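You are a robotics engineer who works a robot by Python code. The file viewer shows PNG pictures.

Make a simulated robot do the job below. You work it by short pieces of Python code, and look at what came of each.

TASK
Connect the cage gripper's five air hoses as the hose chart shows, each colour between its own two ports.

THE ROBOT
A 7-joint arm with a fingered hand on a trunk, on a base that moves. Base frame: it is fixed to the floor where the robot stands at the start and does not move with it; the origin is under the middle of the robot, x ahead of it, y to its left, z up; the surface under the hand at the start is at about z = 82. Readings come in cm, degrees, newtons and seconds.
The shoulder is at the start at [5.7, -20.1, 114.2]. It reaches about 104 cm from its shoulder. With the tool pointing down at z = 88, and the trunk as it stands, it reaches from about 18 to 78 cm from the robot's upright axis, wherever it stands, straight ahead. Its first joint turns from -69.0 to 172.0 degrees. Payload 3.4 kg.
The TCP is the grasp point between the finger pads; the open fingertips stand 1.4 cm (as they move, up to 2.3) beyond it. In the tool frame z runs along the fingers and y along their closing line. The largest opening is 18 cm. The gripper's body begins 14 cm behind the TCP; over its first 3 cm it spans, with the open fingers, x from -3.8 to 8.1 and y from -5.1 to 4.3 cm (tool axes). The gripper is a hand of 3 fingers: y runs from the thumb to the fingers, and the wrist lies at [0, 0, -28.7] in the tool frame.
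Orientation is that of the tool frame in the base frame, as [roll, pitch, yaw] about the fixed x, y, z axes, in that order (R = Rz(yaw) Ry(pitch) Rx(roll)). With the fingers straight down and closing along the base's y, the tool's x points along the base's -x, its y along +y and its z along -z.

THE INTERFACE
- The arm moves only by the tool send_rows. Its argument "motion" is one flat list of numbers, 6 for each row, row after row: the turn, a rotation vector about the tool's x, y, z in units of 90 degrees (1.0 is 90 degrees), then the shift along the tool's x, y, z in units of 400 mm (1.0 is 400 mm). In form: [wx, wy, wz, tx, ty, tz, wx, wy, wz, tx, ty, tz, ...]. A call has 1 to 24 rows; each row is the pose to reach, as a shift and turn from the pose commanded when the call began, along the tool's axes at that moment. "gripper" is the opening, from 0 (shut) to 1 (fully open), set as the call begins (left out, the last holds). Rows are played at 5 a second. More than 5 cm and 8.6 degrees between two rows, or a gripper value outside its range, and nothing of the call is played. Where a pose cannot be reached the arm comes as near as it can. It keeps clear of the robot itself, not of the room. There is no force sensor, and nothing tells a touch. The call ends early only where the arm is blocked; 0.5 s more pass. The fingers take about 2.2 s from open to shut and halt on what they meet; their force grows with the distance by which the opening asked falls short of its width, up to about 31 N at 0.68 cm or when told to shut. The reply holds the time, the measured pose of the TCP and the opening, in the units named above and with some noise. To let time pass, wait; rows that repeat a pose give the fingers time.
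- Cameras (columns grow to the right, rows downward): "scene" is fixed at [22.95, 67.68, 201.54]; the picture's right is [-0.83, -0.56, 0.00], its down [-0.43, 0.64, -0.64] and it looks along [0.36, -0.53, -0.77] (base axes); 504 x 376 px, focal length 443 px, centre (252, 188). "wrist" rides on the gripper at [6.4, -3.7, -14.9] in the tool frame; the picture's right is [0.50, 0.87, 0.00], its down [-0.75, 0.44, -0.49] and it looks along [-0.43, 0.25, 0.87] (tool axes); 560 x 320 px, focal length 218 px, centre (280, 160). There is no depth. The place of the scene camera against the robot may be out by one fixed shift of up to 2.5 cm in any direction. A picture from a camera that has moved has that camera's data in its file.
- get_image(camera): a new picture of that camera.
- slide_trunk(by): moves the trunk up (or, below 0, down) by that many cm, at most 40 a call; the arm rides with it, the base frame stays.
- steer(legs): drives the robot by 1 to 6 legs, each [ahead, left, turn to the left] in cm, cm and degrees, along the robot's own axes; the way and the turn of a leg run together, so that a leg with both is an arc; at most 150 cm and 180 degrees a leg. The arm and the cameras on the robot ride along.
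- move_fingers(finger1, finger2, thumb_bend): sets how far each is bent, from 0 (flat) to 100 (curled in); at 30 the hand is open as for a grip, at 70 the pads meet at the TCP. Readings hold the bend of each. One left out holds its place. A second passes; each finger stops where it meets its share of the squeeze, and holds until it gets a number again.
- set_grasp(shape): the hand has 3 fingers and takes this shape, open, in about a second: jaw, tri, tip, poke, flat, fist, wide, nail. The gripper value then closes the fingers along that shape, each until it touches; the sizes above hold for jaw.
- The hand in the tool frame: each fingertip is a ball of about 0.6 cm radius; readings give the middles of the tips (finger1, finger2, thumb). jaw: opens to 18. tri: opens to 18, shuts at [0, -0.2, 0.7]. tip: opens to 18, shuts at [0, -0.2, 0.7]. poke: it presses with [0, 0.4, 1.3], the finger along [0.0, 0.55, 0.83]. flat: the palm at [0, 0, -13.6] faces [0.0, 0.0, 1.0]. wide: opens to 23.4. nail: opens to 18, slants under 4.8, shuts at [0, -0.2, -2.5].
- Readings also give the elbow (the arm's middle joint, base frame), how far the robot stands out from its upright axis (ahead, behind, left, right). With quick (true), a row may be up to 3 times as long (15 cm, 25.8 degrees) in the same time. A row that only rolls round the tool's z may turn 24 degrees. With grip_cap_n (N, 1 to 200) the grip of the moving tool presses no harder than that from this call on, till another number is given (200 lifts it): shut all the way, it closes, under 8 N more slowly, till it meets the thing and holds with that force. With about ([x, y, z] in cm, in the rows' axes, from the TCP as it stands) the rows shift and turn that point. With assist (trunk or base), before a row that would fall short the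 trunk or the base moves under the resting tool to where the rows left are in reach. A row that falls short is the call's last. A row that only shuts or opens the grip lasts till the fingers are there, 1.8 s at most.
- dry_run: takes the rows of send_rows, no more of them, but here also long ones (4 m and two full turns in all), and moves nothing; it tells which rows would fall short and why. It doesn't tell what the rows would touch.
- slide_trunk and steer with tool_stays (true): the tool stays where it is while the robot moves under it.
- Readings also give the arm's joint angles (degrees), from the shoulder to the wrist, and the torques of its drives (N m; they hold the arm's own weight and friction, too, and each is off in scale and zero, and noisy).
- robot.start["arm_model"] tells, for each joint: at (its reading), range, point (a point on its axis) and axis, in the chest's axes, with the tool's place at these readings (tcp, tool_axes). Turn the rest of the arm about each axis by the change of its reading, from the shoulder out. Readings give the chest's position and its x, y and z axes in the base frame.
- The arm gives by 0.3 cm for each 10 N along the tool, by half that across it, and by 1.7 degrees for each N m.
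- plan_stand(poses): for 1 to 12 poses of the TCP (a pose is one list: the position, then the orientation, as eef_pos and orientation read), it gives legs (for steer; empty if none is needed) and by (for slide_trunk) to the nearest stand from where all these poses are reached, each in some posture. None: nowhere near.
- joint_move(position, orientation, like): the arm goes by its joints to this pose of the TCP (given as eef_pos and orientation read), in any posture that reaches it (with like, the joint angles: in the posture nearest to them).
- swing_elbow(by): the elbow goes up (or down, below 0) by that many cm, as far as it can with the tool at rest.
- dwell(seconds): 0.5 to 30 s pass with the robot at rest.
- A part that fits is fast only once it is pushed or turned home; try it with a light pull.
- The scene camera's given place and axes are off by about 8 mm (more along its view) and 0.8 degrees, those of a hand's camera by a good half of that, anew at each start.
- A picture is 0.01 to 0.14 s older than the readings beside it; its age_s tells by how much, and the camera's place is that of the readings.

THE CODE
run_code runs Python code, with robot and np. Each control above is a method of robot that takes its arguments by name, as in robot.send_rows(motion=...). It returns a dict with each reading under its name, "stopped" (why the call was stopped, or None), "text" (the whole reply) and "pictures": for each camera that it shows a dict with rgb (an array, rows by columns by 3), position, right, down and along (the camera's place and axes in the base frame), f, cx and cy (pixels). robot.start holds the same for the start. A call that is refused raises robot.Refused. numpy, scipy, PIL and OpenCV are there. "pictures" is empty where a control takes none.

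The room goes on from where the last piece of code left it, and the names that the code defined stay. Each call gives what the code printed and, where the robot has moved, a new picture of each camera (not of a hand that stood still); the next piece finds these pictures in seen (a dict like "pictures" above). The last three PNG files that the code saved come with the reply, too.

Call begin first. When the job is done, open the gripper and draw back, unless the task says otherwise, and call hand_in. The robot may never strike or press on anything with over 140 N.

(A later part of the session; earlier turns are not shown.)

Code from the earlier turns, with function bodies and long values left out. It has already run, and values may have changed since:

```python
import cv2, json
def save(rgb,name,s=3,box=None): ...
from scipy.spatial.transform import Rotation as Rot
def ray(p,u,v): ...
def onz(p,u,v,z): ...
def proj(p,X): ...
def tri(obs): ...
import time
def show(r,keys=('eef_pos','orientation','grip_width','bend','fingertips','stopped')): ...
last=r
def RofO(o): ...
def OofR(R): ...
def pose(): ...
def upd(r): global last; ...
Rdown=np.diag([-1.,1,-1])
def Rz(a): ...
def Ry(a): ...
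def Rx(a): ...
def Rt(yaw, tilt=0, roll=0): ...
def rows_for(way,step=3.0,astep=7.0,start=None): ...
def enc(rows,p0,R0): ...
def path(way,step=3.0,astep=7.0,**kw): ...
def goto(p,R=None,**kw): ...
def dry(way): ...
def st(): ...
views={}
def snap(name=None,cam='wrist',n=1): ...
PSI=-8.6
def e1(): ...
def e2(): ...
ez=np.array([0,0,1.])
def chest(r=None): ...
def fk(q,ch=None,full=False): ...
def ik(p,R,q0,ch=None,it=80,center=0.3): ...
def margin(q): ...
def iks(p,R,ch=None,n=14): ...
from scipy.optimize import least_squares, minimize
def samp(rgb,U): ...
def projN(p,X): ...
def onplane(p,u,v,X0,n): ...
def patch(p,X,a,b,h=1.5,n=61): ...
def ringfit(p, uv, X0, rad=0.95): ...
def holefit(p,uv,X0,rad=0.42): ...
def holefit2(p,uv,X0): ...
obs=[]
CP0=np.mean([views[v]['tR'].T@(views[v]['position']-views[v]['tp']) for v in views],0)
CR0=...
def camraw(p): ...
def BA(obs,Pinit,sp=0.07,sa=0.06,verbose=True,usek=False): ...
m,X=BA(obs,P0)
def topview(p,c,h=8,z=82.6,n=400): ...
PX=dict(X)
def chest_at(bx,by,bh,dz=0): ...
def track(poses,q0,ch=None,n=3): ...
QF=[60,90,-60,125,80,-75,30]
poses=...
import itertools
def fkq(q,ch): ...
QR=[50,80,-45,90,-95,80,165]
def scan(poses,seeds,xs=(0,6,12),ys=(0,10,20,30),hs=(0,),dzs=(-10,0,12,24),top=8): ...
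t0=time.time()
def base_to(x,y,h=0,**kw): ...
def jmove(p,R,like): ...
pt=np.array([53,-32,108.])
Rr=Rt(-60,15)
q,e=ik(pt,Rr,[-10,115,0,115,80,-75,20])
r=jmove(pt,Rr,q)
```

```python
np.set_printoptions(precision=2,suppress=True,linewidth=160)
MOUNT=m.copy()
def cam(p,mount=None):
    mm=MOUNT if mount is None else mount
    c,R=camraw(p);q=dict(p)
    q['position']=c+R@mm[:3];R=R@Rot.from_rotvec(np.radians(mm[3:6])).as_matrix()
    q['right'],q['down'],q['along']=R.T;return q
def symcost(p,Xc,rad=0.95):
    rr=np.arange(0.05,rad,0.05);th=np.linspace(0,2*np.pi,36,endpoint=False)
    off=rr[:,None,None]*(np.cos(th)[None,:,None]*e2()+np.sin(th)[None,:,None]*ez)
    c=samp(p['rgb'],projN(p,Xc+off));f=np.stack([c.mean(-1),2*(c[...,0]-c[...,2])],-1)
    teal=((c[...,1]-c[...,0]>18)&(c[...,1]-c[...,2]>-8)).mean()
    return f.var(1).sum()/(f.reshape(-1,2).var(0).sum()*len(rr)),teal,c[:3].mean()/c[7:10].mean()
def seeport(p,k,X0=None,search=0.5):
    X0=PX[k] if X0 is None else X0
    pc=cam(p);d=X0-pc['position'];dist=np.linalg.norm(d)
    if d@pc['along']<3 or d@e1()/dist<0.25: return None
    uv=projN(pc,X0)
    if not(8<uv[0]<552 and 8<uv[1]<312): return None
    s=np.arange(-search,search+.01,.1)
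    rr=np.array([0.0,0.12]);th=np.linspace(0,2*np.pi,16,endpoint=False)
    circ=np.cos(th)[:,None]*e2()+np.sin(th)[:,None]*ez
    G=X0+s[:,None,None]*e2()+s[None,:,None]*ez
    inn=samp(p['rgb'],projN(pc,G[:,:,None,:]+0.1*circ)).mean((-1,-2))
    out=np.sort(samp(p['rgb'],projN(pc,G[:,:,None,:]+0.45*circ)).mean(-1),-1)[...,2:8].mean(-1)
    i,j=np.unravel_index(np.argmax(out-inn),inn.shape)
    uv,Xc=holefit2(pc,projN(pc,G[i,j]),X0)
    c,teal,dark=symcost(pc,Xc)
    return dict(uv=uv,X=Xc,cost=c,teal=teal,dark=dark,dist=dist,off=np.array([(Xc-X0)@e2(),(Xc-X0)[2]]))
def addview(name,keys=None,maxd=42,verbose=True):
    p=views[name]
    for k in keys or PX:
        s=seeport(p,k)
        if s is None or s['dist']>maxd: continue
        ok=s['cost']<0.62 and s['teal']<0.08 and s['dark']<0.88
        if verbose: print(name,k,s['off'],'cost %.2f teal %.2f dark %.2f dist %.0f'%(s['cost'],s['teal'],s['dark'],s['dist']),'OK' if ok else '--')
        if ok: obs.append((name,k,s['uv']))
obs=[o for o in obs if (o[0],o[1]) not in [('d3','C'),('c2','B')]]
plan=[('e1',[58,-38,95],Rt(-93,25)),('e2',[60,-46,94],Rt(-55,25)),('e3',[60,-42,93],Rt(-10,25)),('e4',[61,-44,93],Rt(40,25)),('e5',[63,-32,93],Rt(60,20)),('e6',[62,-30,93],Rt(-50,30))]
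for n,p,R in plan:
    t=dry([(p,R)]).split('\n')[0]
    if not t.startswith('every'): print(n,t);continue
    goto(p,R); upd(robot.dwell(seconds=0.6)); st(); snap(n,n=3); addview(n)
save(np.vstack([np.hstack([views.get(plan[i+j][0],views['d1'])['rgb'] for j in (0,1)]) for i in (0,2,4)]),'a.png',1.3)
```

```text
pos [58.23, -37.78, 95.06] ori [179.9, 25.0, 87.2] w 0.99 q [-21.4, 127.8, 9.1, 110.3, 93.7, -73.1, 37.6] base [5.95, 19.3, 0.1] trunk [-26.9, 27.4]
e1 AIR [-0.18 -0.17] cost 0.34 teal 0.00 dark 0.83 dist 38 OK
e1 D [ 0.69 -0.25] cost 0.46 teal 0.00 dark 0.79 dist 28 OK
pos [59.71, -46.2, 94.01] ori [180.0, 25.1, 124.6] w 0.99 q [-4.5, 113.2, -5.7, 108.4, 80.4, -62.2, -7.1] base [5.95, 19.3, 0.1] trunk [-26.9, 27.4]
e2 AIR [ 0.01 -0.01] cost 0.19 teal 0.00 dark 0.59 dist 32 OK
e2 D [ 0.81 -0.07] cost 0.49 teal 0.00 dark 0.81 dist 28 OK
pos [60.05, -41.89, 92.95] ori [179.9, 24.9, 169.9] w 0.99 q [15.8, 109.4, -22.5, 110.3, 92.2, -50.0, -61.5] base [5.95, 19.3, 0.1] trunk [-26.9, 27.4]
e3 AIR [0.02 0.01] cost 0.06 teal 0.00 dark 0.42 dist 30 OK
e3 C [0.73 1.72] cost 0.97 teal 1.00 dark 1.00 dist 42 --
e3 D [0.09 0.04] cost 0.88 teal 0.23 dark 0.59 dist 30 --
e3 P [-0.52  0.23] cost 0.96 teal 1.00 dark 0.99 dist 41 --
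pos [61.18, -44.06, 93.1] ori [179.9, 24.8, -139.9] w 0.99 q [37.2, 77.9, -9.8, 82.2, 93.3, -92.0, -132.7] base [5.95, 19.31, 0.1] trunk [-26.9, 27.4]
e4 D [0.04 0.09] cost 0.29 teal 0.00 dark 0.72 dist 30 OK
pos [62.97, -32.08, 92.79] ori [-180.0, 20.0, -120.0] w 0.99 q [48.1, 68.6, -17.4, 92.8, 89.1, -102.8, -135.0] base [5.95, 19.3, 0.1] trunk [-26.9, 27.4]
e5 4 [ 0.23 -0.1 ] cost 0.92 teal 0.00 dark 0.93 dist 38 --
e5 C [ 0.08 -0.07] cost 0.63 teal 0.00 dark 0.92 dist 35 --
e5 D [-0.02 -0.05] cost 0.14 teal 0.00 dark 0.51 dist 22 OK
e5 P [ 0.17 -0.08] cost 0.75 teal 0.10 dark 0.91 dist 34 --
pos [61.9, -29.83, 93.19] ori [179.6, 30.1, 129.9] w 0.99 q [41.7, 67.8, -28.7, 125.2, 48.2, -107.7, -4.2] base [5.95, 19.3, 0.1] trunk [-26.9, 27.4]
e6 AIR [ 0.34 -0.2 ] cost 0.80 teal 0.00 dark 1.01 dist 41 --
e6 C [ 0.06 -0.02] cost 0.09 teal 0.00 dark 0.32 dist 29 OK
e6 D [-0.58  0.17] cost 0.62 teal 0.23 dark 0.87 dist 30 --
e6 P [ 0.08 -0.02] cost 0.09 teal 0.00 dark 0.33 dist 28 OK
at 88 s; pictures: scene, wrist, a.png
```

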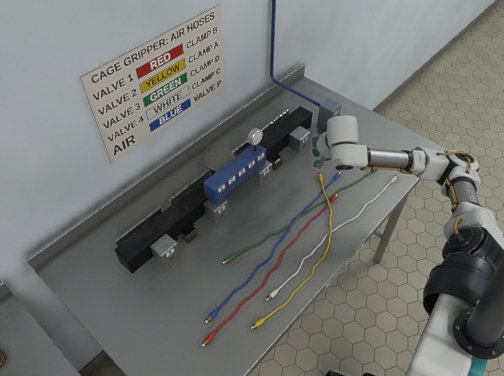

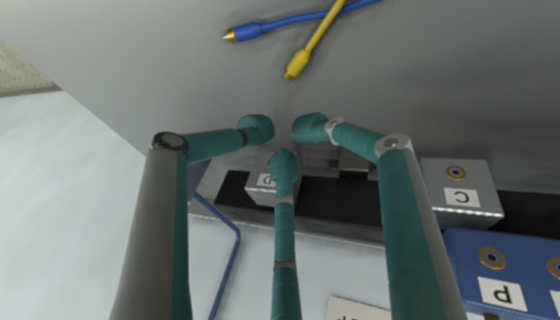

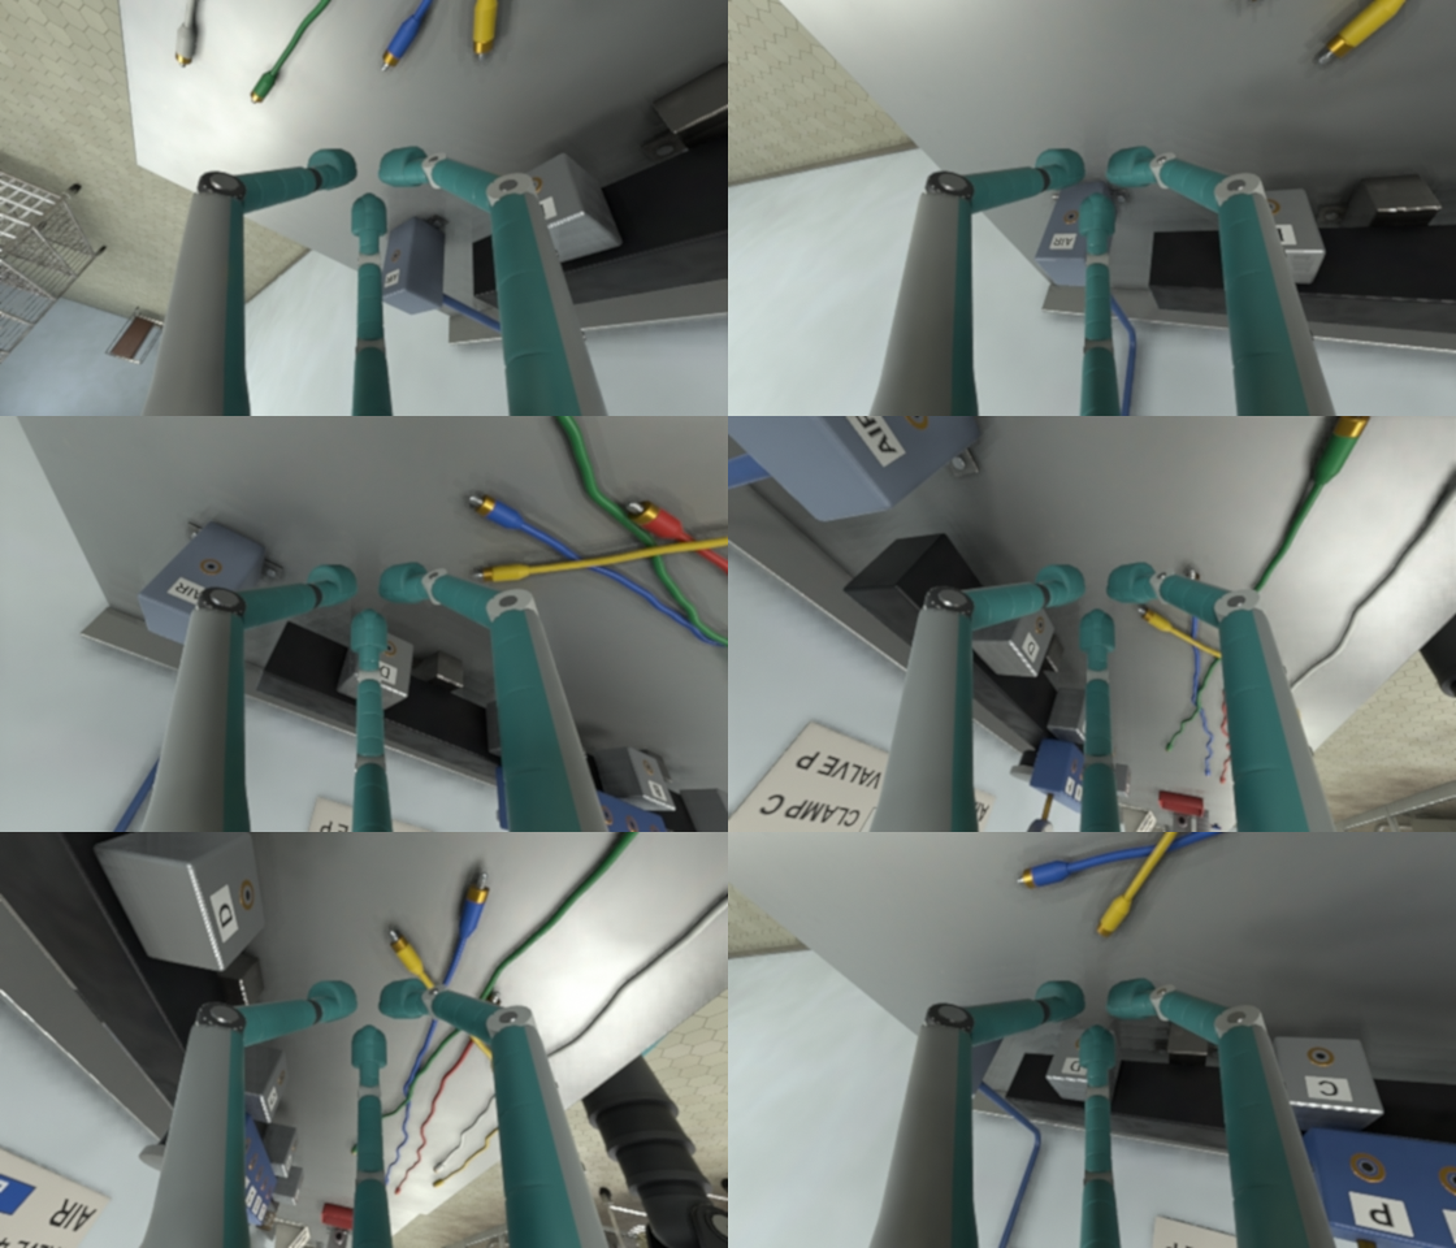

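```python
obs=[o for o in obs if (o[0],o[1]) not in [('e1','D'),('e2','D'),('e1','AIR')]]
m,X=BA(obs,PX);MOUNT=m.copy();PX.update(X)
DIM=np.array([0.95,1.8,4.0,4.55,0.25,0.65,0.68,0.42]) # s1..s4, radii nipple, collar, boot, taper end
def basis(a):
    u=np.cross(a,[0.13,0.21,0.97]);u/=np.linalg.norm(u);return u,np.cross(a,u)
TH=np.linspace(0,2*np.pi,32,endpoint=False)
def segs(tip,a,D):
    u,v=basis(a);c=np.cos(TH)[:,None]*u+np.sin(TH)[:,None]*v
    L=[(0,0,D[4]*0.6,0.12,D[4]),(0,0.12,D[4],D[0],D[4]),(1,D[0],D[5],D[1],D[5]),(2,D[1],D[6],D[2],D[6]),(2,D[2],D[6],D[3],D[7]),(2,D[3],0.3,D[3]+0.8,0.3)]
    return [(k,np.vstack([tip-a*s0+r0*c,tip-a*s1+r1*c])) for k,s0,r0,s1,r1 in L]
def render(pc,tip,a,roi,D=None,SS=6,blur=0.9):
    D=DIM if D is None else D
    x0,y0,x1,y1=roi;lab=np.zeros(((y1-y0)*SS,(x1-x0)*SS),np.uint8)
    S_=segs(tip,a,D)
    if (pc['position']-(tip-a*1.4))@a>0: S_=S_[::-1]
    for k,Pn in S_:
        U=(projN(pc,Pn)-[x0,y0])*SS-0.5
        h=cv2.convexHull(np.round(U*16).astype(np.int32))
        cv2.fillConvexPoly(lab,h,k+1,cv2.LINE_8,4)
    out=[cv2.GaussianBlur(cv2.resize((lab==k).astype(np.float32),(x1-x0,y1-y0),interpolation=cv2.INTER_AREA),(0,0),blur) for k in (1,2,3)]
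    return np.stack(out,-1)
def roi_of(pc,tip,a,pad=9):
    U=np.vstack([projN(pc,Pn) for k,Pn in segs(tip,a,DIM)])
    lo=np.clip(np.floor(U.min(0)-pad),0,[560,320]).astype(int);hi=np.clip(np.ceil(U.max(0)+pad),0,[560,320]).astype(int)
    return lo[0],lo[1],hi[0],hi[1]
def overlay(pc,tip,a,roi=None,s=6,extra=None,draw=True):
    roi=roi or roi_of(pc,tip,a,14);x0,y0,x1,y1=roi
    im=cv2.resize(np.clip(pc['rgb'][y0:y1,x0:x1],0,255).astype(np.uint8),None,fx=s,fy=s,interpolation=cv2.INTER_CUBIC)
    if draw:
      for k,Pn in segs(tip,a,DIM)[:5]:
        U=(projN(pc,Pn)-[x0,y0])*s-0.5
        cv2.polylines(im,[cv2.convexHull(np.round(U*16).astype(np.int32))],True,(255,0,255),1,cv2.LINE_AA,4)
    for E in extra or []:
        U=(projN(pc,E)-[x0,y0])*s-0.5
        cv2.polylines(im,[np.round(U*16).astype(np.int32)],True,(0,255,255),1,cv2.LINE_AA,4)
    return im
def mosaic(ims,cols=4):
    H=max(i.shape[0] for i in ims);Wd=max(i.shape[1] for i in ims);n=-(-len(ims)//cols)
    M=np.zeros((H*n,Wd*min(cols,len(ims)),3),np.uint8)
    for i,im in enumerate(ims): M[i//cols*H:i//cols*H+im.shape[0],i%cols*Wd:i%cols*Wd+im.shape[1]]=im
    return M
def dirv(yaw,pitch=0): return np.array([np.cos(np.radians(yaw))*np.cos(np.radians(pitch)),np.sin(np.radians(yaw))*np.cos(np.radians(pitch)),np.sin(np.radians(pitch))])
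def feat(rgb,col):
    rgb=rgb.astype(float);s=rgb.sum(-1,keepdims=True)+60
    f=np.stack([rgb[...,0]-rgb[...,1],(rgb[...,0]+rgb[...,1])/2-rgb[...,2]],-1)/s*3
    f2=np.stack([rgb[...,0]-rgb[...,1],(rgb[...,0]+rgb[...,1])/2-rgb[...,2]],-1)/100
    if col=='white': return np.concatenate([f2,rgb.mean(-1,keepdims=True)/150],-1)
    return f2
def tealmask(rgb,dil=2):
    rgb=rgb.astype(float);gr=rgb[...,1]-rgb[...,0];br=rgb[...,2]-rgb[...,0]
    t=(gr>14)&(br>0.55*gr)&(br<1.35*gr)
    t=cv2.morphologyEx(t.astype(np.uint8),cv2.MORPH_OPEN,np.ones((3,3),np.uint8))
    return cv2.dilate(t,cv2.getStructuringElement(cv2.MORPH_ELLIPSE,(2*dil+1,2*dil+1)))>0
def prep(pc,tip,a,col,band=4,occl=True):
    roi=roi_of(pc,tip,a);x0,y0,x1,y1=roi
    rgb=pc['rgb'][y0:y1,x0:x1]
    A=render(pc,tip,a,roi).sum(-1)>0.5
    M=cv2.dilate(A.astype(np.uint8),cv2.getStructuringElement(cv2.MORPH_ELLIPSE,(2*band+1,2*band+1)))>0
    # drop the hose end
    yy,xx=np.mgrid[y0:y1,x0:x1]+0.5
    ua,ub=projN(pc,np.array([tip-a*(DIM[3]+0.3),tip-a*(DIM[3]+1.3)]));d=ub-ua
    M&=((xx-ua[0])*d[0]+(yy-ua[1])*d[1])<0
    if occl: M&=~tealmask(rgb)
    return pc,roi,M,feat(rgb,col)[M]
def resid(pr,tip,a,D=None,blur=1.0):
    pc,roi,M,F=pr
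    A=render(pc,tip,a,roi,D,blur=blur)[M];A=np.c_[A,np.ones(len(A))]
    c=np.linalg.solve(A.T@A+1e-2*np.eye(4),A.T@F)
    return (A@c-F).ravel()
def gn(f,x,h,it=12):
    x=np.array(x,float);h=np.array(h,float);r=f(x);lam=1e-3
    for k in range(it):
        J=np.array([(f(x+h*e)-f(x-h*e))/2 for e in np.eye(len(x))]).T
        H=J.T@J
        for t in range(6):
            dx=-np.linalg.solve(H+lam*np.diag(np.diag(H))+1e-9*np.eye(len(x)),J.T@r)*h;r2=f(x+dx)
            if r2@r2<r@r: x=x+dx;r=r2;lam/=3;break
            lam*=10
        else: break
        if np.abs(dx/h).max()<0.05: break
    return x,r
vs=['d1','air1','air2','d3','e1','e3','e5','e6']
tip,e=tri([(cam(views['d1']),918/3,207/3),(cam(views['e5']),484/1.3,(872-832)/1.3),(cam(views['e6']),(1017-728)/1.3,(882-832)/1.3)]);print(tip,e)
x=np.r_[tip,-93,0]
for rep in range(2):
    prs=[prep(cam(views[v]),x[:3],dirv(*x[3:5]),'blue',band=6-2*rep) for v in vs]
    x,r=gn(lambda x:np.concatenate([resid(p,x[:3],dirv(*x[3:5])) for p in prs]),x,[.04,.04,.04,1,1]);print(x,r.std())
def f(y):
    D=DIM.copy();D[[1,2,3,5,6,7]]=y[5:11]
    return np.concatenate([resid(p,y[:3]+np.r_[y[11+2*i:13+2*i],0],dirv(*y[3:5]),D) for i,p in enumerate(prs)]+[y[11:]*5])
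y,r=gn(f,np.r_[x,DIM[[1,2,3,5,6,7]],np.zeros(2*len(vs))],[.04,.04,.04,1,1]+[.04]*(6+2*len(vs)));print(y,r.std())
DIM[[1,2,3,5,6,7]]=y[5:11]
save(mosaic([overlay(cam(views[v]),y[:3]+np.r_[y[11+2*i:13+2*i],0],dirv(*y[3:5]),s=4) for i,v in enumerate(vs)]),'a.png',1)
```

```text
mount [-0.15  0.07 -0.31  0.07 -0.23  0.16] sd [0.13 0.26 0.17 0.18 0.21 0.15] f,k [-0. -0.] [0. 0.] rms 0.04853944500841712 cost 5.121424643122593
1 [78.09  2.59 95.14] [0.46 0.37 0.35]
2 [77.51 -1.75 95.12] [0.39 0.27 0.34]
3 [76.41 -6.34 95.25] [18.07  7.51  4.15]
4 [ 76.23 -10.5   95.14] [0.23 0.22 0.34]
A [80.3  25.09 87.09] [10.92 15.9   5.29]
AIR [ 68.87 -55.53  87.16] [0.13 0.1  0.32]
B [77.38  4.42 87.11] [0.58 0.91 0.35]
C [ 74.36 -16.33  87.15] [0.13 0.09 0.33]
D [ 71.43 -36.93  87.18] [0.07 0.09 0.31]
P [ 75.6  -14.88  95.15] [0.14 0.09 0.31]
air1 [ 0.01 -0.    0.08 -0.03 -0.    0.02]
air2 [ 0.02  0.07 -0.02  0.    0.02  0.  ]
c1 [ 0.01  0.   -0.03  0.01 -0.   -0.01]
c2 [-0.    0.01  0.03 -0.02  0.    0.  ]
d1 [-0.01 -0.01  0.01 -0.   -0.   -0.01]
d2 [-0.04 -0.09 -0.04  0.03 -0.02 -0.01]
d3 [ 0.    0.08  0.02 -0.01  0.01 -0.  ]
e2 [ 0.01  0.    0.   -0.    0.   -0.  ]
e3 [-0.01 -0.01 -0.    0.   -0.    0.  ]
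e4 [-0.01 -0.03 -0.05  0.02  0.    0.  ]
e5 [ 0.02  0.02  0.02 -0.01 -0.   -0.  ]
e6 [ 0.01 -0.03 -0.01  0.   -0.01  0.  ]
[ 56.36 -37.19  82.4 ] [np.float64(0.07278162348574134), np.float64(0.04969877416011572), np.float64(0.046786813378202396)]
[ 56.37 -37.21  82.31 -94.41  -1.48] 0.1004545367049507
[ 56.37 -37.21  82.31 -94.41  -1.48] 0.1094762475561814
[ 56.34 -37.07  82.39 -94.54  -0.58   1.7    3.65   4.37   0.54   0.63   0.38   0.03   0.01  -0.04   0.02   0.08  -0.08  -0.01  -0.06   0.01   0.02   0.04
   0.09  -0.09  -0.02  -0.01   0.02] 0.06567700894840957
at 88 s; pictures: a.png
```

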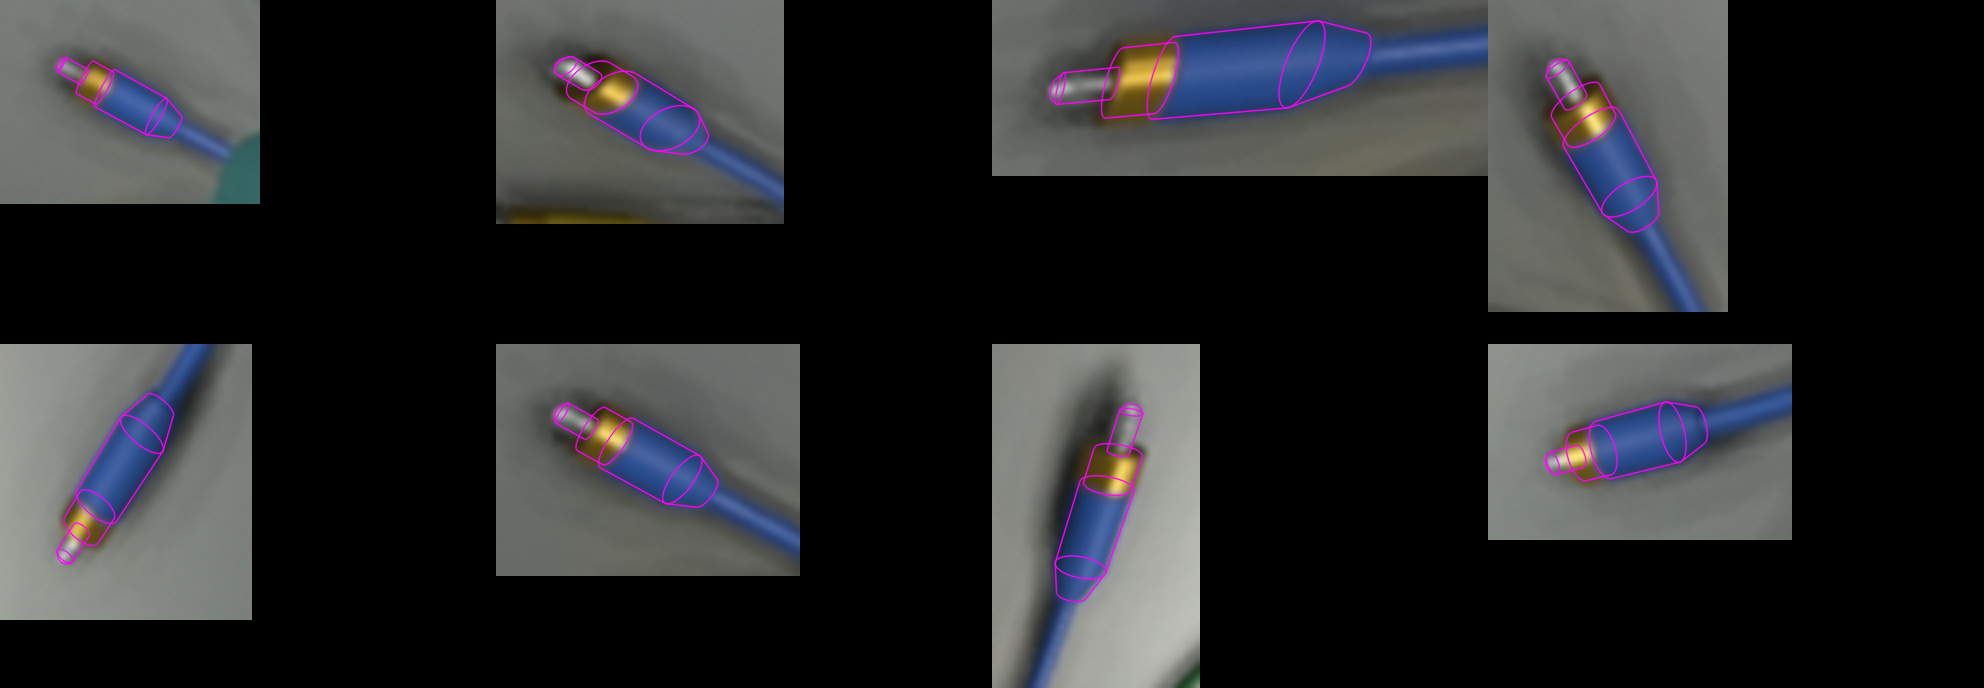

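```python
ZP=82.39
def tcp_est(p=None):
    p=p or snap()
    c,R=camraw(p);Rt_=R@CR0.T
    return (p['tp']+(c-Rt_@CP0))/2,Rt_
def rel(d,R=None,n=None,**kw):
    # small world-frame shift from the commanded pose
    p0,R0=pose();d=np.array(d,float)
    R1=R0 if R is None else R
    rows=rows_for([(p0+d,R1)],step=kw.pop('step',1.0),astep=4)
    return upd(robot.send_rows(motion=enc(rows,p0,R0),**kw))
def settle(p,R,tol=0.1,n=2):
    for i in range(n):
        pe,Re=tcp_est();d=np.array(p)-pe;ang=np.degrees(Rot.from_matrix(Re.T@R).magnitude())
        if np.linalg.norm(d)<tol and ang<0.5: break
        rel(d,R@Re.T@pose()[1])
    pe,Re=tcp_est();return pe-np.array(p)
def wrench(tau0,r=None):
    r=r or last
    p,R,pts,axs=fk(r['joint angles'],chest(r),True)
    J=np.cross(axs,(p-pts)/100)
    return -np.linalg.lstsq(J,np.array(r['joint torques'])-np.array(tau0),rcond=None)[0]
def intool(p,X):
    pe,Re=tcp_est(p);return Re.T@(X-pe)
SG=2.7
def pickpose(tip,yaw,tilt=26,roll=5,yg=-1.35,up=0.0,sg=None):
    R=Rt(yaw,tilt,roll);G=np.array(tip)-dirv(yaw)*(sg or SG)
    p=G-R@np.array([0,yg,0.74])
    low=min((p+R@np.array(t))[2] for t in ([0.72,0.4,0.74],[0,-3.3,0.7]))-0.6
    p[2]+=(ZP-0.63)-low+up
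    return p,R
tipB=y[:3].copy();yawB=y[3]
r=upd(robot.move_fingers(finger1=69.5,finger2=69.5,thumb_bend=58));print(r['fingertips'])
p,R=pickpose(tipB,yawB,up=2.0);print(p)
print(dry([(p+[0,0,8],R),(p,R),(p-[0,0,2],R)]))
path([(p+[0,0,8],R),(p,R)]);print(settle(p,R));st()
v=snap('hov',n=3);pc=cam(v)
pe,Re=tcp_est(v)
circ=lambda c,pc,r=0.6:c+r*(np.cos(TH)[:,None]*pc['right']+np.sin(TH)[:,None]*pc['down'])
ROI=(215,85,355,215)
save(overlay(pc,tipB,dirv(yawB),ROI,s=7,extra=[circ(pe+Re@np.array(t),pc) for t in last['fingertips']]),'a.png',1)
```

```text
[[0.83, 0.35, 0.69], [-0.76, 0.5, 0.68], [0.01, -3.51, 0.8]]
[ 57.86 -34.16  85.3 ]
every row is in reach
fingertips at the last pose, as now bent (base frame): [[58.4, -33.9, 82.3], [58.3, -35.3, 83.0], [54.5, -34.4, 82.2]]
[ 0.01 -0.   -0.05]
pos [58.02, -34.12, 85.35] ori [174.6, 26.0, 83.2] w 2.52 q [57.8, 72.6, -57.1, 116.1, 56.0, -106.0, 42.4] base [5.95, 19.3, 0.1] trunk [-26.9, 27.4]
at 91 s; pictures: scene, wrist, a.png
```

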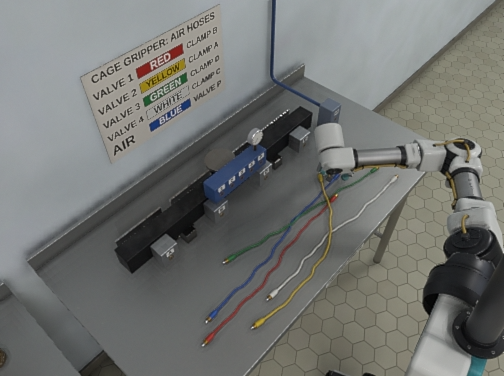

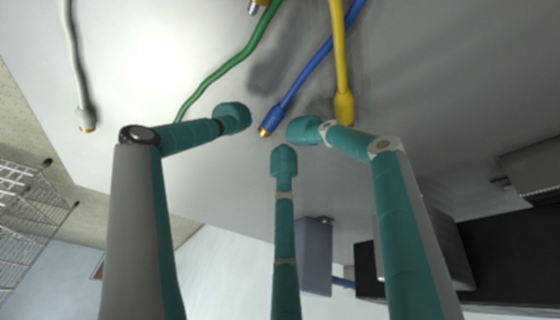

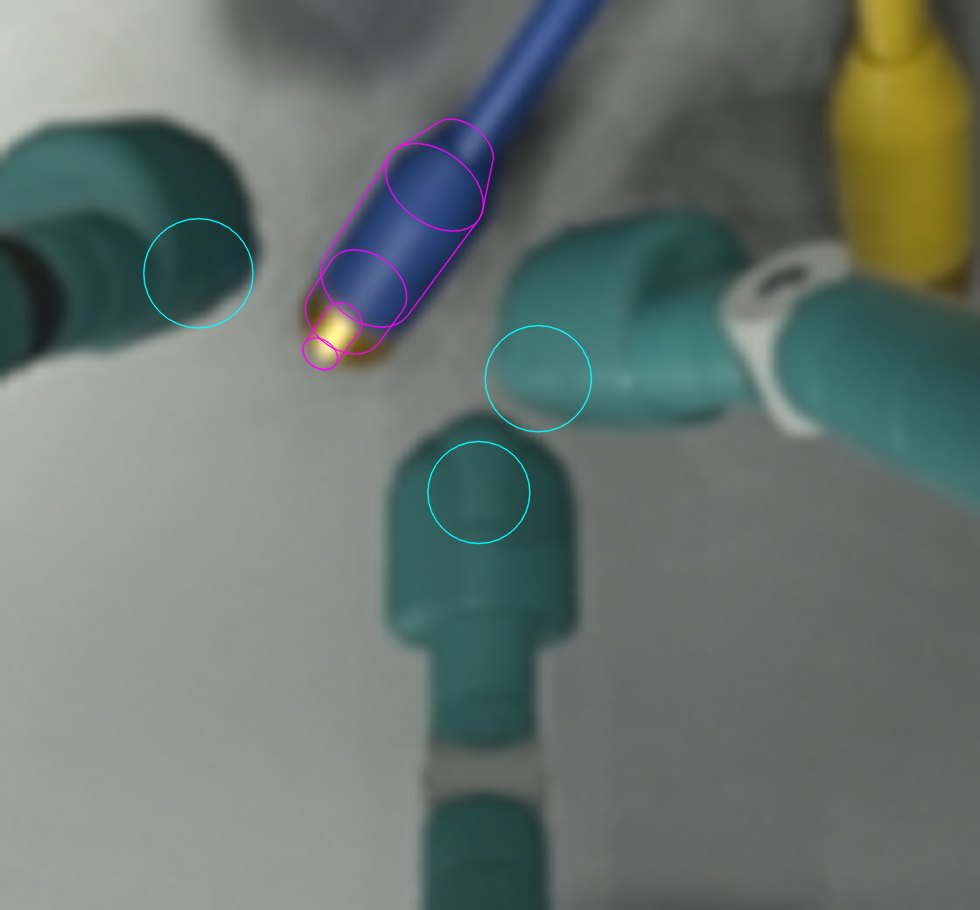

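```python
def descend(total,step,tau0=None,Fmax=6,verbose=True):
    t0=np.array(last['fingertips']);log=[]
    for i in range(int(round(total/step))):
        rel([0,0,-step])
        if tau0 is None: tau0=last['joint torques']
        F=wrench(tau0);dt=np.array(last['fingertips'])-t0
        if verbose: print(last['eef_pos'],'F',F,'tips',np.abs(dt).max(1))
        if F[2]>Fmax or np.abs(dt).max()>0.25: break
    return tau0
rel([0,0,-0.6]);tau0=last['joint torques']
descend(1.5,0.15,tau0)
v=snap('low',n=3);pc=cam(v);pe,Re=tcp_est(v);print(pe)
save(overlay(pc,tipB,dirv(yawB),ROI,s=7,extra=[circ(pe+Re@np.array(t),pc) for t in last['fingertips']]),'a.png',1)
```

```text
[58.07, -34.23, 84.34] F [ 0.07 -0.18 -1.64] tips [0. 0. 0.]
[58.03, -34.21, 84.23] F [ 0.66  0.55 -0.76] tips [0. 0. 0.]
[57.94, -34.25, 84.26] F [ 1.   -1.15 -0.75] tips [0. 0. 0.]
[57.96, -34.26, 83.9] F [ 2.19 -0.47 -1.55] tips [0. 0. 0.]
[57.95, -34.25, 83.88] F [ 1.45 -1.01 -0.7 ] tips [0. 0. 0.]
[57.86, -34.38, 83.71] F [-0.66  0.65  1.26] tips [0. 0. 0.]
[57.98, -34.33, 83.68] F [-0.38  0.4   1.78] tips [0.  0.  0.1]
[57.88, -34.11, 83.77] F [-0.75 -0.1   7.15] tips [0.18 0.   0.02]
[ 57.74 -34.12  83.76]
at 98 s; pictures: scene, wrist, a.png
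```

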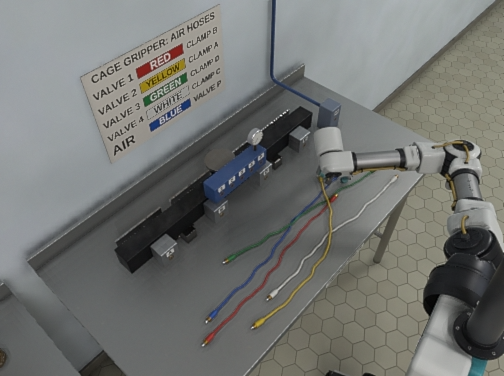

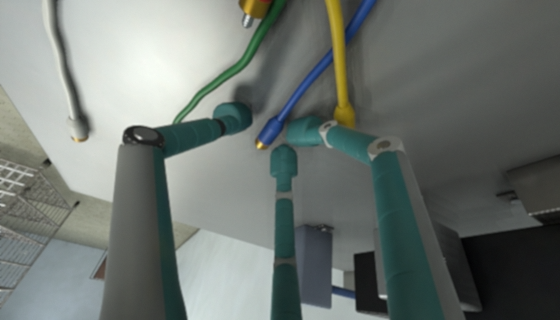

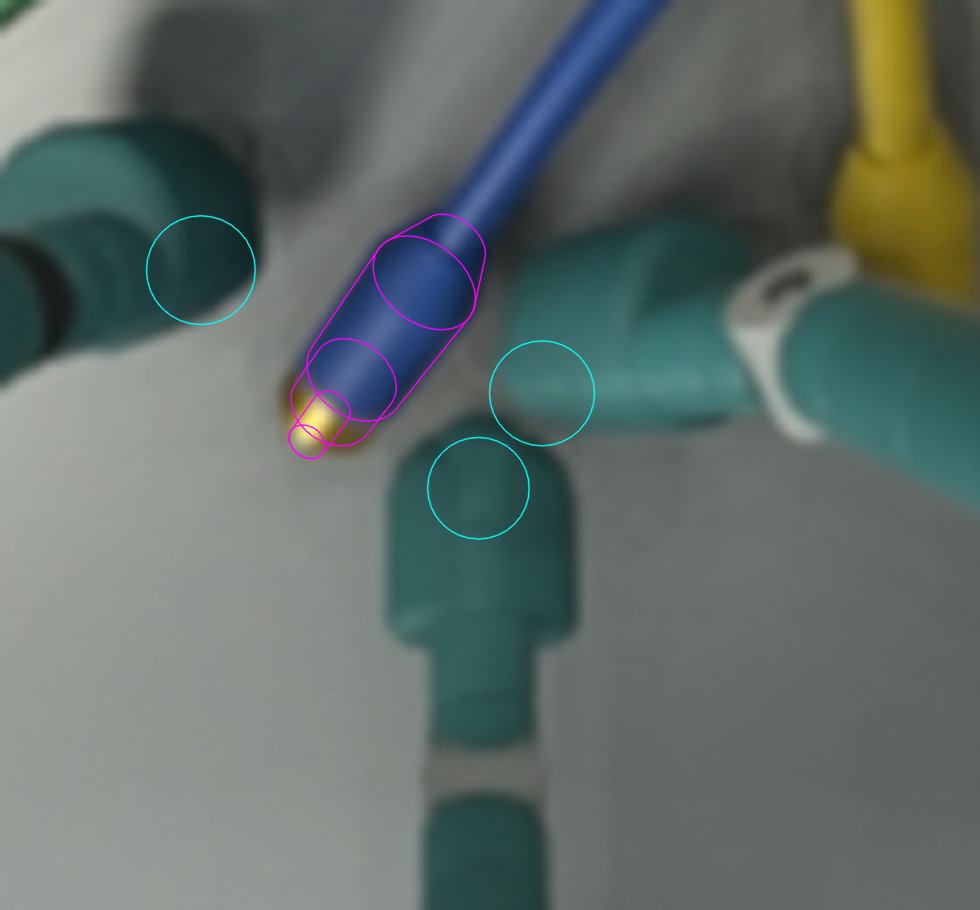

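```python
import inspect
def proj_tool(t,mm):
    c=CP0+CR0@mm[:3];R=CR0@Rot.from_rotvec(np.radians(mm[3:6])).as_matrix();Y=R.T@(np.array(t)-c);return np.array([280,160])+217.5*Y[:2]/Y[2]
FT=[(np.array([0,0,0.74]),proj_tool([0,0,0.74],MOUNT)+[0.8,-3.0])]
def BA(obs,Pinit,sp=0.06,sa=0.05,verbose=True,fixmount=False):
    vs=sorted({o[0] for o in obs});ks=sorted({o[1] for o in obs})
    x0=np.r_[MOUNT[:6],np.concatenate([Pinit[k] for k in ks]),np.zeros(6*len(vs))]
    raw={v:camraw(views[v]) for v in vs};vi=np.array([vs.index(o[0]) for o in obs]);ki=np.array([ks.index(o[1]) for o in obs]);UV=np.array([o[2] for o in obs])
    C=np.array([raw[v][0] for v in vs]);RR=np.array([raw[v][1] for v in vs])
    def res(x,only=False):
        dp,dR=x[:3],Rot.from_rotvec(np.radians(x[3:6])).as_matrix()
        X=x[6:6+3*len(ks)].reshape(-1,3);N=x[6+3*len(ks):].reshape(-1,6)
        c=C+RR@dp+N[:,:3];R=RR@dR@Rot.from_rotvec(np.radians(N[:,3:])).as_matrix()
        Y=np.einsum('nij,ni->nj',R[vi],X[ki]-c[vi]);r=np.array([280,160])+217.5*Y[:,:2]/Y[:,2:]-UV
        if only: return r
        pm=(x[:6]-x0[:6])/1e-3 if fixmount else np.r_[x[:3]/0.4,x[3:6]/0.5]
        return np.r_[r.ravel()/0.2,pm,np.concatenate([(proj_tool(t,x)-uv)/0.7 for t,uv in FT]),(N[:,:3]/sp).ravel(),(N[:,3:]/sa).ravel(),(X.ravel()-x0[6:6+3*len(ks)])/5]
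    o=least_squares(res,x0,loss='soft_l1')
    x=o.x;sd=np.sqrt(np.diag(np.linalg.inv(o.jac.T@o.jac)))
    X=dict(zip(ks,x[6:6+3*len(ks)].reshape(-1,3)))
    if verbose:
        print('mount',x[:6],'sd',sd[:6],'rms',res(x,True).std(),'cost',o.cost)
        for i,k in enumerate(ks):print(k,X[k],sd[6+3*i:9+3*i])
        for ob,r in zip(obs,res(x,True)):
            if np.abs(r).max()>0.4: print('  outlier',ob[:2],r)
    return x[:6],X
m,X=BA(obs,PX);MOUNT=m.copy();PX.update(X)
def fitworld(vnames,tip,yaw,col,pitch=0,freez=True,reps=(6,4)):
    x=np.r_[tip,yaw,pitch]
    for b in reps:
        prs=[prep(cam(views[v] if isinstance(v,str) else v),x[:3],dirv(*x[3:5]),col,band=b) for v in vnames]
        x,r=gn(lambda x:np.r_[np.concatenate([resid(p,x[:3],dirv(*x[3:5])) for p in prs]),0 if freez else (x[2]-ZP)*20,0 if freez else x[4]*0.3],x,[.04,.04,.04,1,1])
    return x,r.std()
x,s=fitworld(vs,tipB+[0,0,0.2],yawB,'blue');print(x,s)
tipB=x[:3].copy();yawB=x[3];ZP=tipB[2]+0.02
print('plug in tool',intool(v,tipB-dirv(yawB)*SG))
rel([0,0,0.15])
ims=[]
for b in (62,64,80):
    r=upd(robot.move_fingers(thumb_bend=b));print(r['bend'],r['fingertips'],r['grip_width'],wrench(tau0))
    v=snap(n=2);pc=cam(v);pe,Re=tcp_est(v)
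    ims.append(overlay(pc,tipB,dirv(yawB),ROI,s=4,extra=[circ(pe+Re@np.array(t),pc) for t in last['fingertips']]))
save(mosaic(ims),'a.png',1)
```

```text
mount [-0.22  0.32 -0.46  0.09 -0.18  0.14] sd [0.07 0.08 0.07 0.15 0.16 0.12] rms 0.032681041886592266 cost 7.484685584919817
1 [77.98  2.53 95.44] [0.32 0.26 0.14]
2 [77.43 -1.77 95.43] [0.27 0.19 0.13]
3 [76.45 -6.3  95.52] [4.52 1.88 1.04]
4 [ 76.15 -10.53  95.45] [0.16 0.15 0.12]
A [80.32 25.17 87.35] [2.73 3.98 1.33]
AIR [ 68.88 -55.51  87.47] [0.1  0.07 0.11]
B [77.41  4.6  87.38] [0.43 0.68 0.19]
C [ 74.32 -16.31  87.46] [0.1  0.06 0.11]
D [ 71.43 -36.89  87.47] [0.05 0.06 0.09]
P [ 75.59 -14.86  95.44] [0.1  0.06 0.1 ]
[ 56.35 -37.09  82.68 -94.39  -2.18] 0.09338991838705993
plug in tool [ 0.11 -1.24  1.05]
[67.0, 69.0, 66.0] [[0.69, 1.21, 0.81], [-0.76, 0.5, 0.68], [-0.02, -1.71, 0.78]] 1.56 [0.28 0.88 1.27]
[69.0, 70.0, 62.0] [[0.92, 0.29, 0.85], [-0.49, 0.15, 0.62], [-0.01, -2.88, 0.91]] 1.81 [-2.59  1.19  5.68]
[68.0, 69.0, 66.0] [[0.81, 0.67, 0.77], [-0.78, 0.55, 0.79], [-0.08, -1.25, 0.5]] 0.66 [ 1.76 -1.36  4.87]
at 103 s; pictures: scene, wrist, a.png
```

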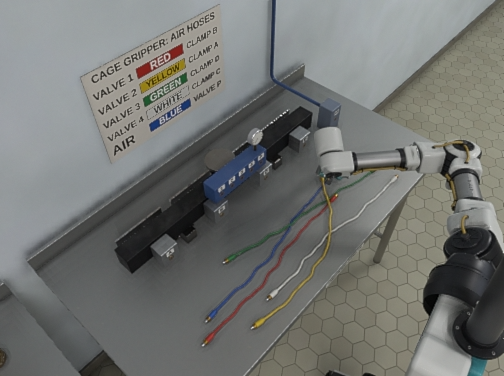

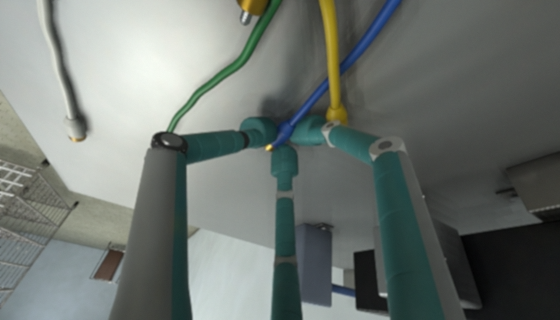

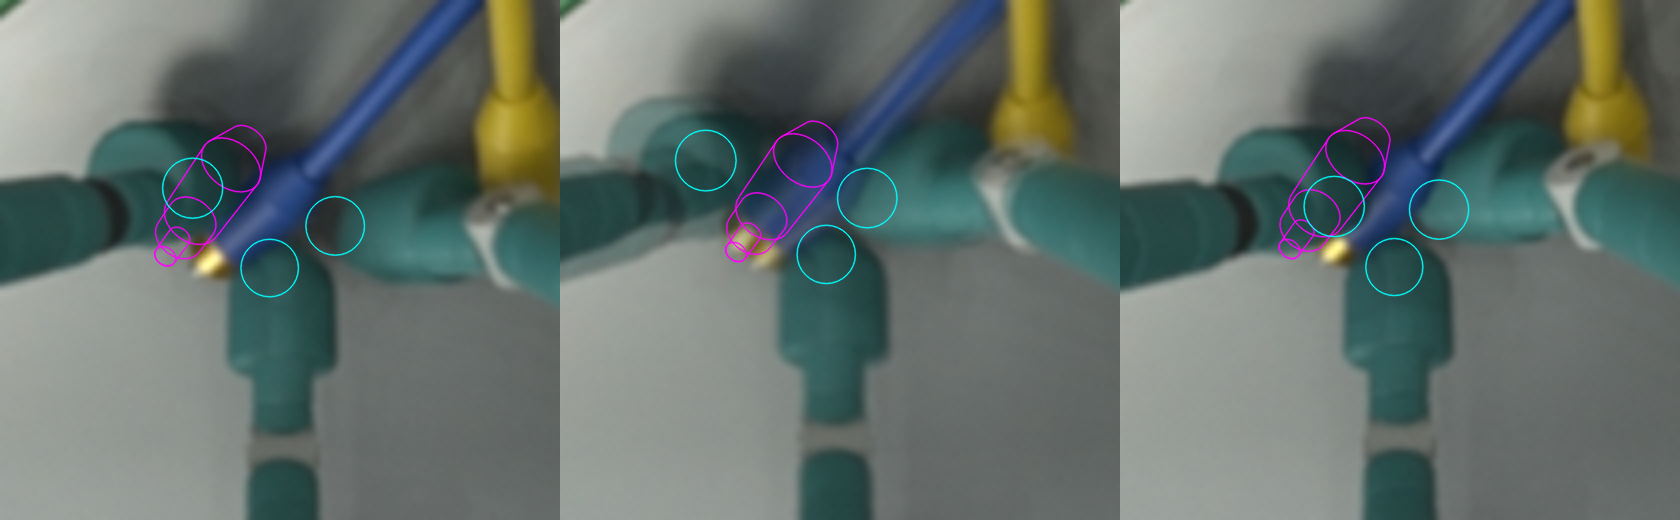

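```python
def look(tip=None,a=None,s=4,n=1,balls=True,roi=None):
    v=snap(n=n);pc=cam(v);pe,Re=tcp_est(v)
    ex=[circ(pe+Re@np.array(t),pc) for t in last['fingertips']] if balls else []
    return overlay(pc,tip if tip is not None else pe,a if a is not None else ez,roi or ROI,s=s,extra=ex,draw=tip is not None)
def fs(tag=''):
    print(tag,last['eef_pos'],last['bend'],last['fingertips'],last['grip_width'],'F',wrench(tau0))
ims=[]
upd(robot.dwell(seconds=1));fs();ims.append(look(balls=False))
rel([0,0,0.4]);fs();ims.append(look(balls=False))
rel([0,0,0.8]);fs();ims.append(look(balls=False))
save(mosaic(ims),'a.png',1)
```

```text
[57.94, -34.26, 83.75] [68.0, 69.0, 66.0] [[0.81, 0.67, 0.77], [-0.78, 0.55, 0.79], [-0.08, -1.25, 0.5]] 0.66 F [ 1.53 -1.22  4.73]
 [57.95, -34.34, 84.04] [67.0, 69.0, 66.0] [[1.05, 0.6, 0.86], [-0.61, 0.5, 0.82], [0.06, -1.29, 0.59]] 0.6 F [ 2.05 -1.41 -1.19]
 [57.79, -34.17, 84.78] [70.0, 69.0, 81.0] [[0.68, 0.23, 0.57], [-0.79, 0.17, 0.68], [-0.01, 0.83, -0.19]] 0.01 F [ 0.35  0.21 -1.54]
at 106 s; pictures: scene, wrist, a.png
```

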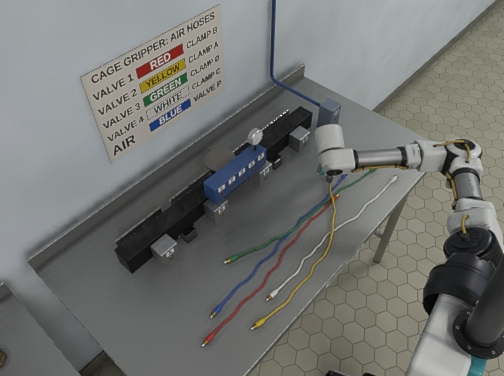

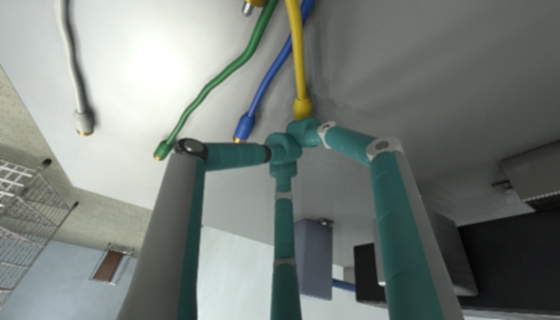

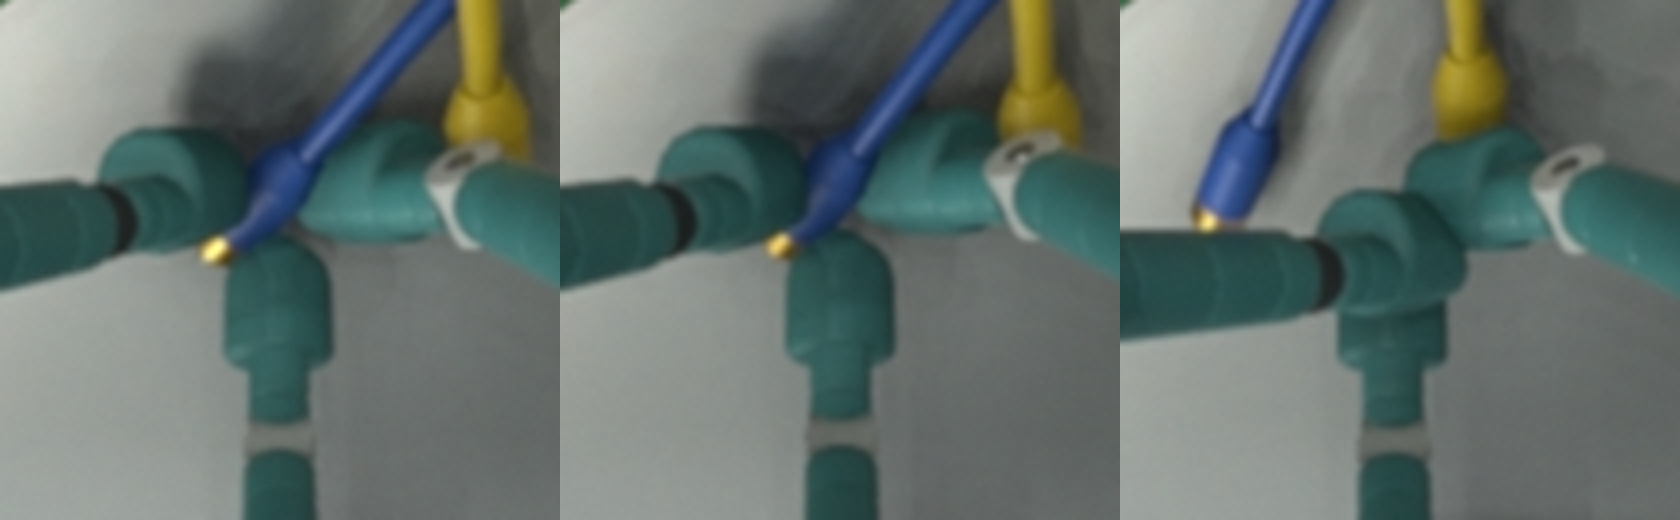

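```python
rel([0,0,6],step=2)
r=upd(robot.move_fingers(finger1=60,finger2=60,thumb_bend=50))
for b in (50,40,30,20,10,0):
    r=upd(robot.move_fingers(thumb_bend=b));r=upd(robot.dwell(seconds=0.5));print(b,r['bend'],r['fingertips'])
r=upd(robot.move_fingers(finger1=50,finger2=50,thumb_bend=50))
ims=[]
for b in (75,80,90,100):
    r=upd(robot.move_fingers(thumb_bend=b));r=upd(robot.dwell(seconds=0.5));print(b,r['bend'],r['fingertips']);ims.append(snap()['rgb'].astype(np.uint8))
r=upd(robot.move_fingers(thumb_bend=30))
save(mosaic(ims,2),'a.png',1.3)
```

```text
50 [60.0, 60.0, 50.0] [[2.39, 1.34, 0.61], [-2.55, 1.33, 0.73], [-0.02, -5.09, 0.69]]
40 [60.0, 60.0, 40.0] [[2.39, 1.34, 0.61], [-2.55, 1.33, 0.73], [-0.01, -7.4, 0.71]]
30 [60.0, 60.0, 30.0] [[2.39, 1.34, 0.61], [-2.55, 1.33, 0.73], [-0.08, -9.58, 0.72]]
20 [60.0, 60.0, 20.0] [[2.39, 1.34, 0.61], [-2.55, 1.33, 0.73], [0.0, -11.05, 0.16]]
10 [60.0, 60.0, 11.0] [[2.39, 1.34, 0.61], [-2.55, 1.33, 0.73], [0.02, -12.59, -0.65]]
0 [60.0, 60.0, 1.0] [[2.39, 1.34, 0.61], [-2.55, 1.33, 0.73], [-0.02, -13.81, -1.48]]
75 [50.0, 50.0, 75.0] [[4.47, 2.63, 0.73], [-4.37, 2.51, 0.73], [0.02, 0.65, 0.21]]
80 [50.0, 50.0, 80.0] [[4.47, 2.63, 0.73], [-4.37, 2.51, 0.73], [-0.06, 1.68, -0.41]]
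90 [50.0, 50.0, 90.0] [[4.47, 2.63, 0.73], [-4.37, 2.51, 0.73], [0.0, 3.67, -1.89]]
100 [50.0, 50.0, 100.0] [[4.47, 2.63, 0.73], [-4.37, 2.51, 0.73], [0.04, 5.29, -3.8]]
at 126 s; pictures: scene, wrist, a.png
```

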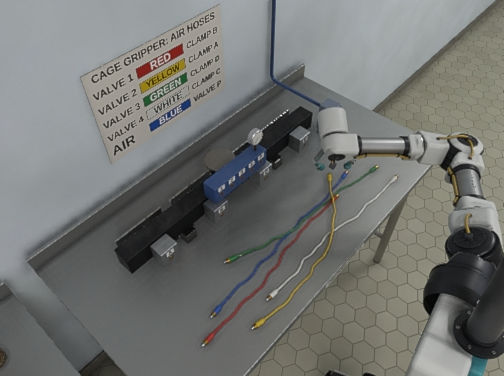

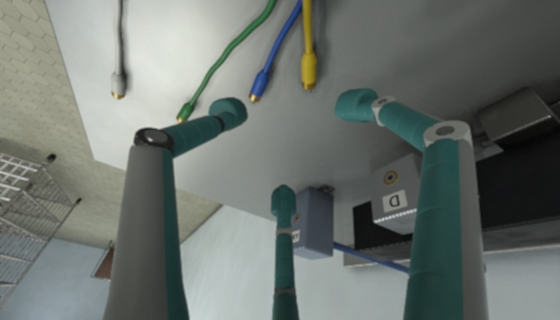

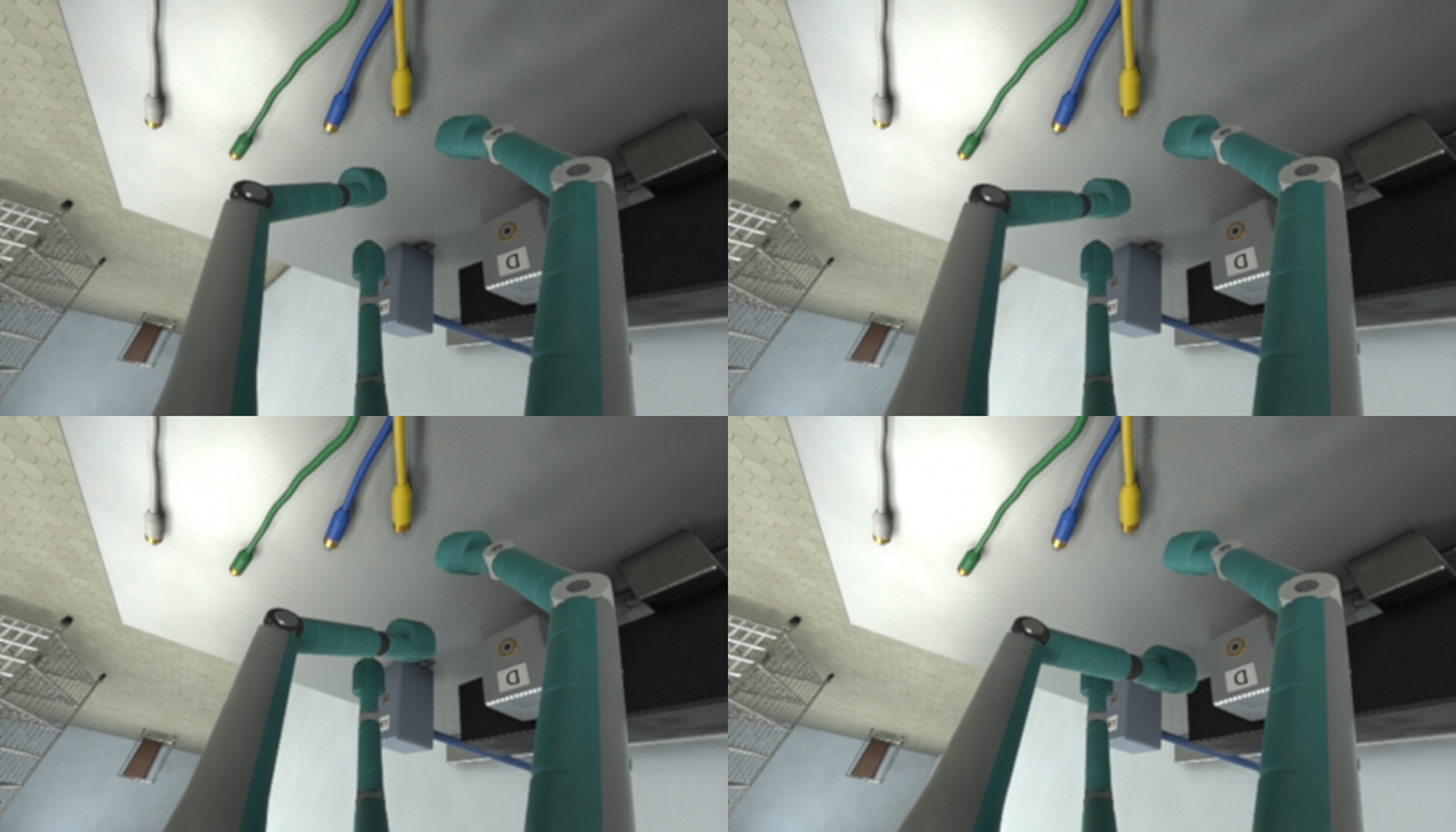

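```python
v=snap('t1',n=2);pc=cam(v)
a_=onz(pc,254,101,ZP);b_=onz(pc,265,71,ZP);d=a_-b_;yw=np.degrees(np.arctan2(d[1],d[0]));print(a_,yw)
x,s=fitworld(['t1'],a_,yw,'blue',freez=False,reps=(8,6,4));print(x,s)
tipB=x[:3].copy();yawB=x[3]
im1=overlay(pc,tipB,dirv(yawB),s=5)
def RB(yaw,tilt=0):
    # plug tip along tool +y
    return Rz(yaw)@Ry(-tilt)@Rz(-90)@Rdown
PINCH=np.array([0,0.66,0.74])
def pickB(tip,yaw,sg=3.0,up=0,tilt=0):
    R=RB(yaw,tilt);G=np.array(tip)-dirv(yaw)*sg;G[2]=ZP+0.1+up
    return G-R@PINCH,R
rel([0,0,5],step=2)
r=upd(robot.move_fingers(finger1=63,finger2=63,thumb_bend=0))
p,R=pickB(tipB,yawB,up=8)
way=[(p+[0,0,4],Rt(-130,5)),(p,R)]
print(dry(way+[(p-[0,0,8],R)]))
save(im1,'a.png',1)
```

```text
[ 54.7  -38.75  82.7 ] -88.79835145304239
[ 54.54 -39.19  82.69 -91.42  -0.01] 0.04386665374180763
every row is in reach
fingertips at the last pose, as now bent (base frame): [[56.6, -36.7, 82.7], [52.8, -36.6, 82.6], [55.0, -21.9, 84.9]]
at 128 s; pictures: scene, wrist, a.png
```

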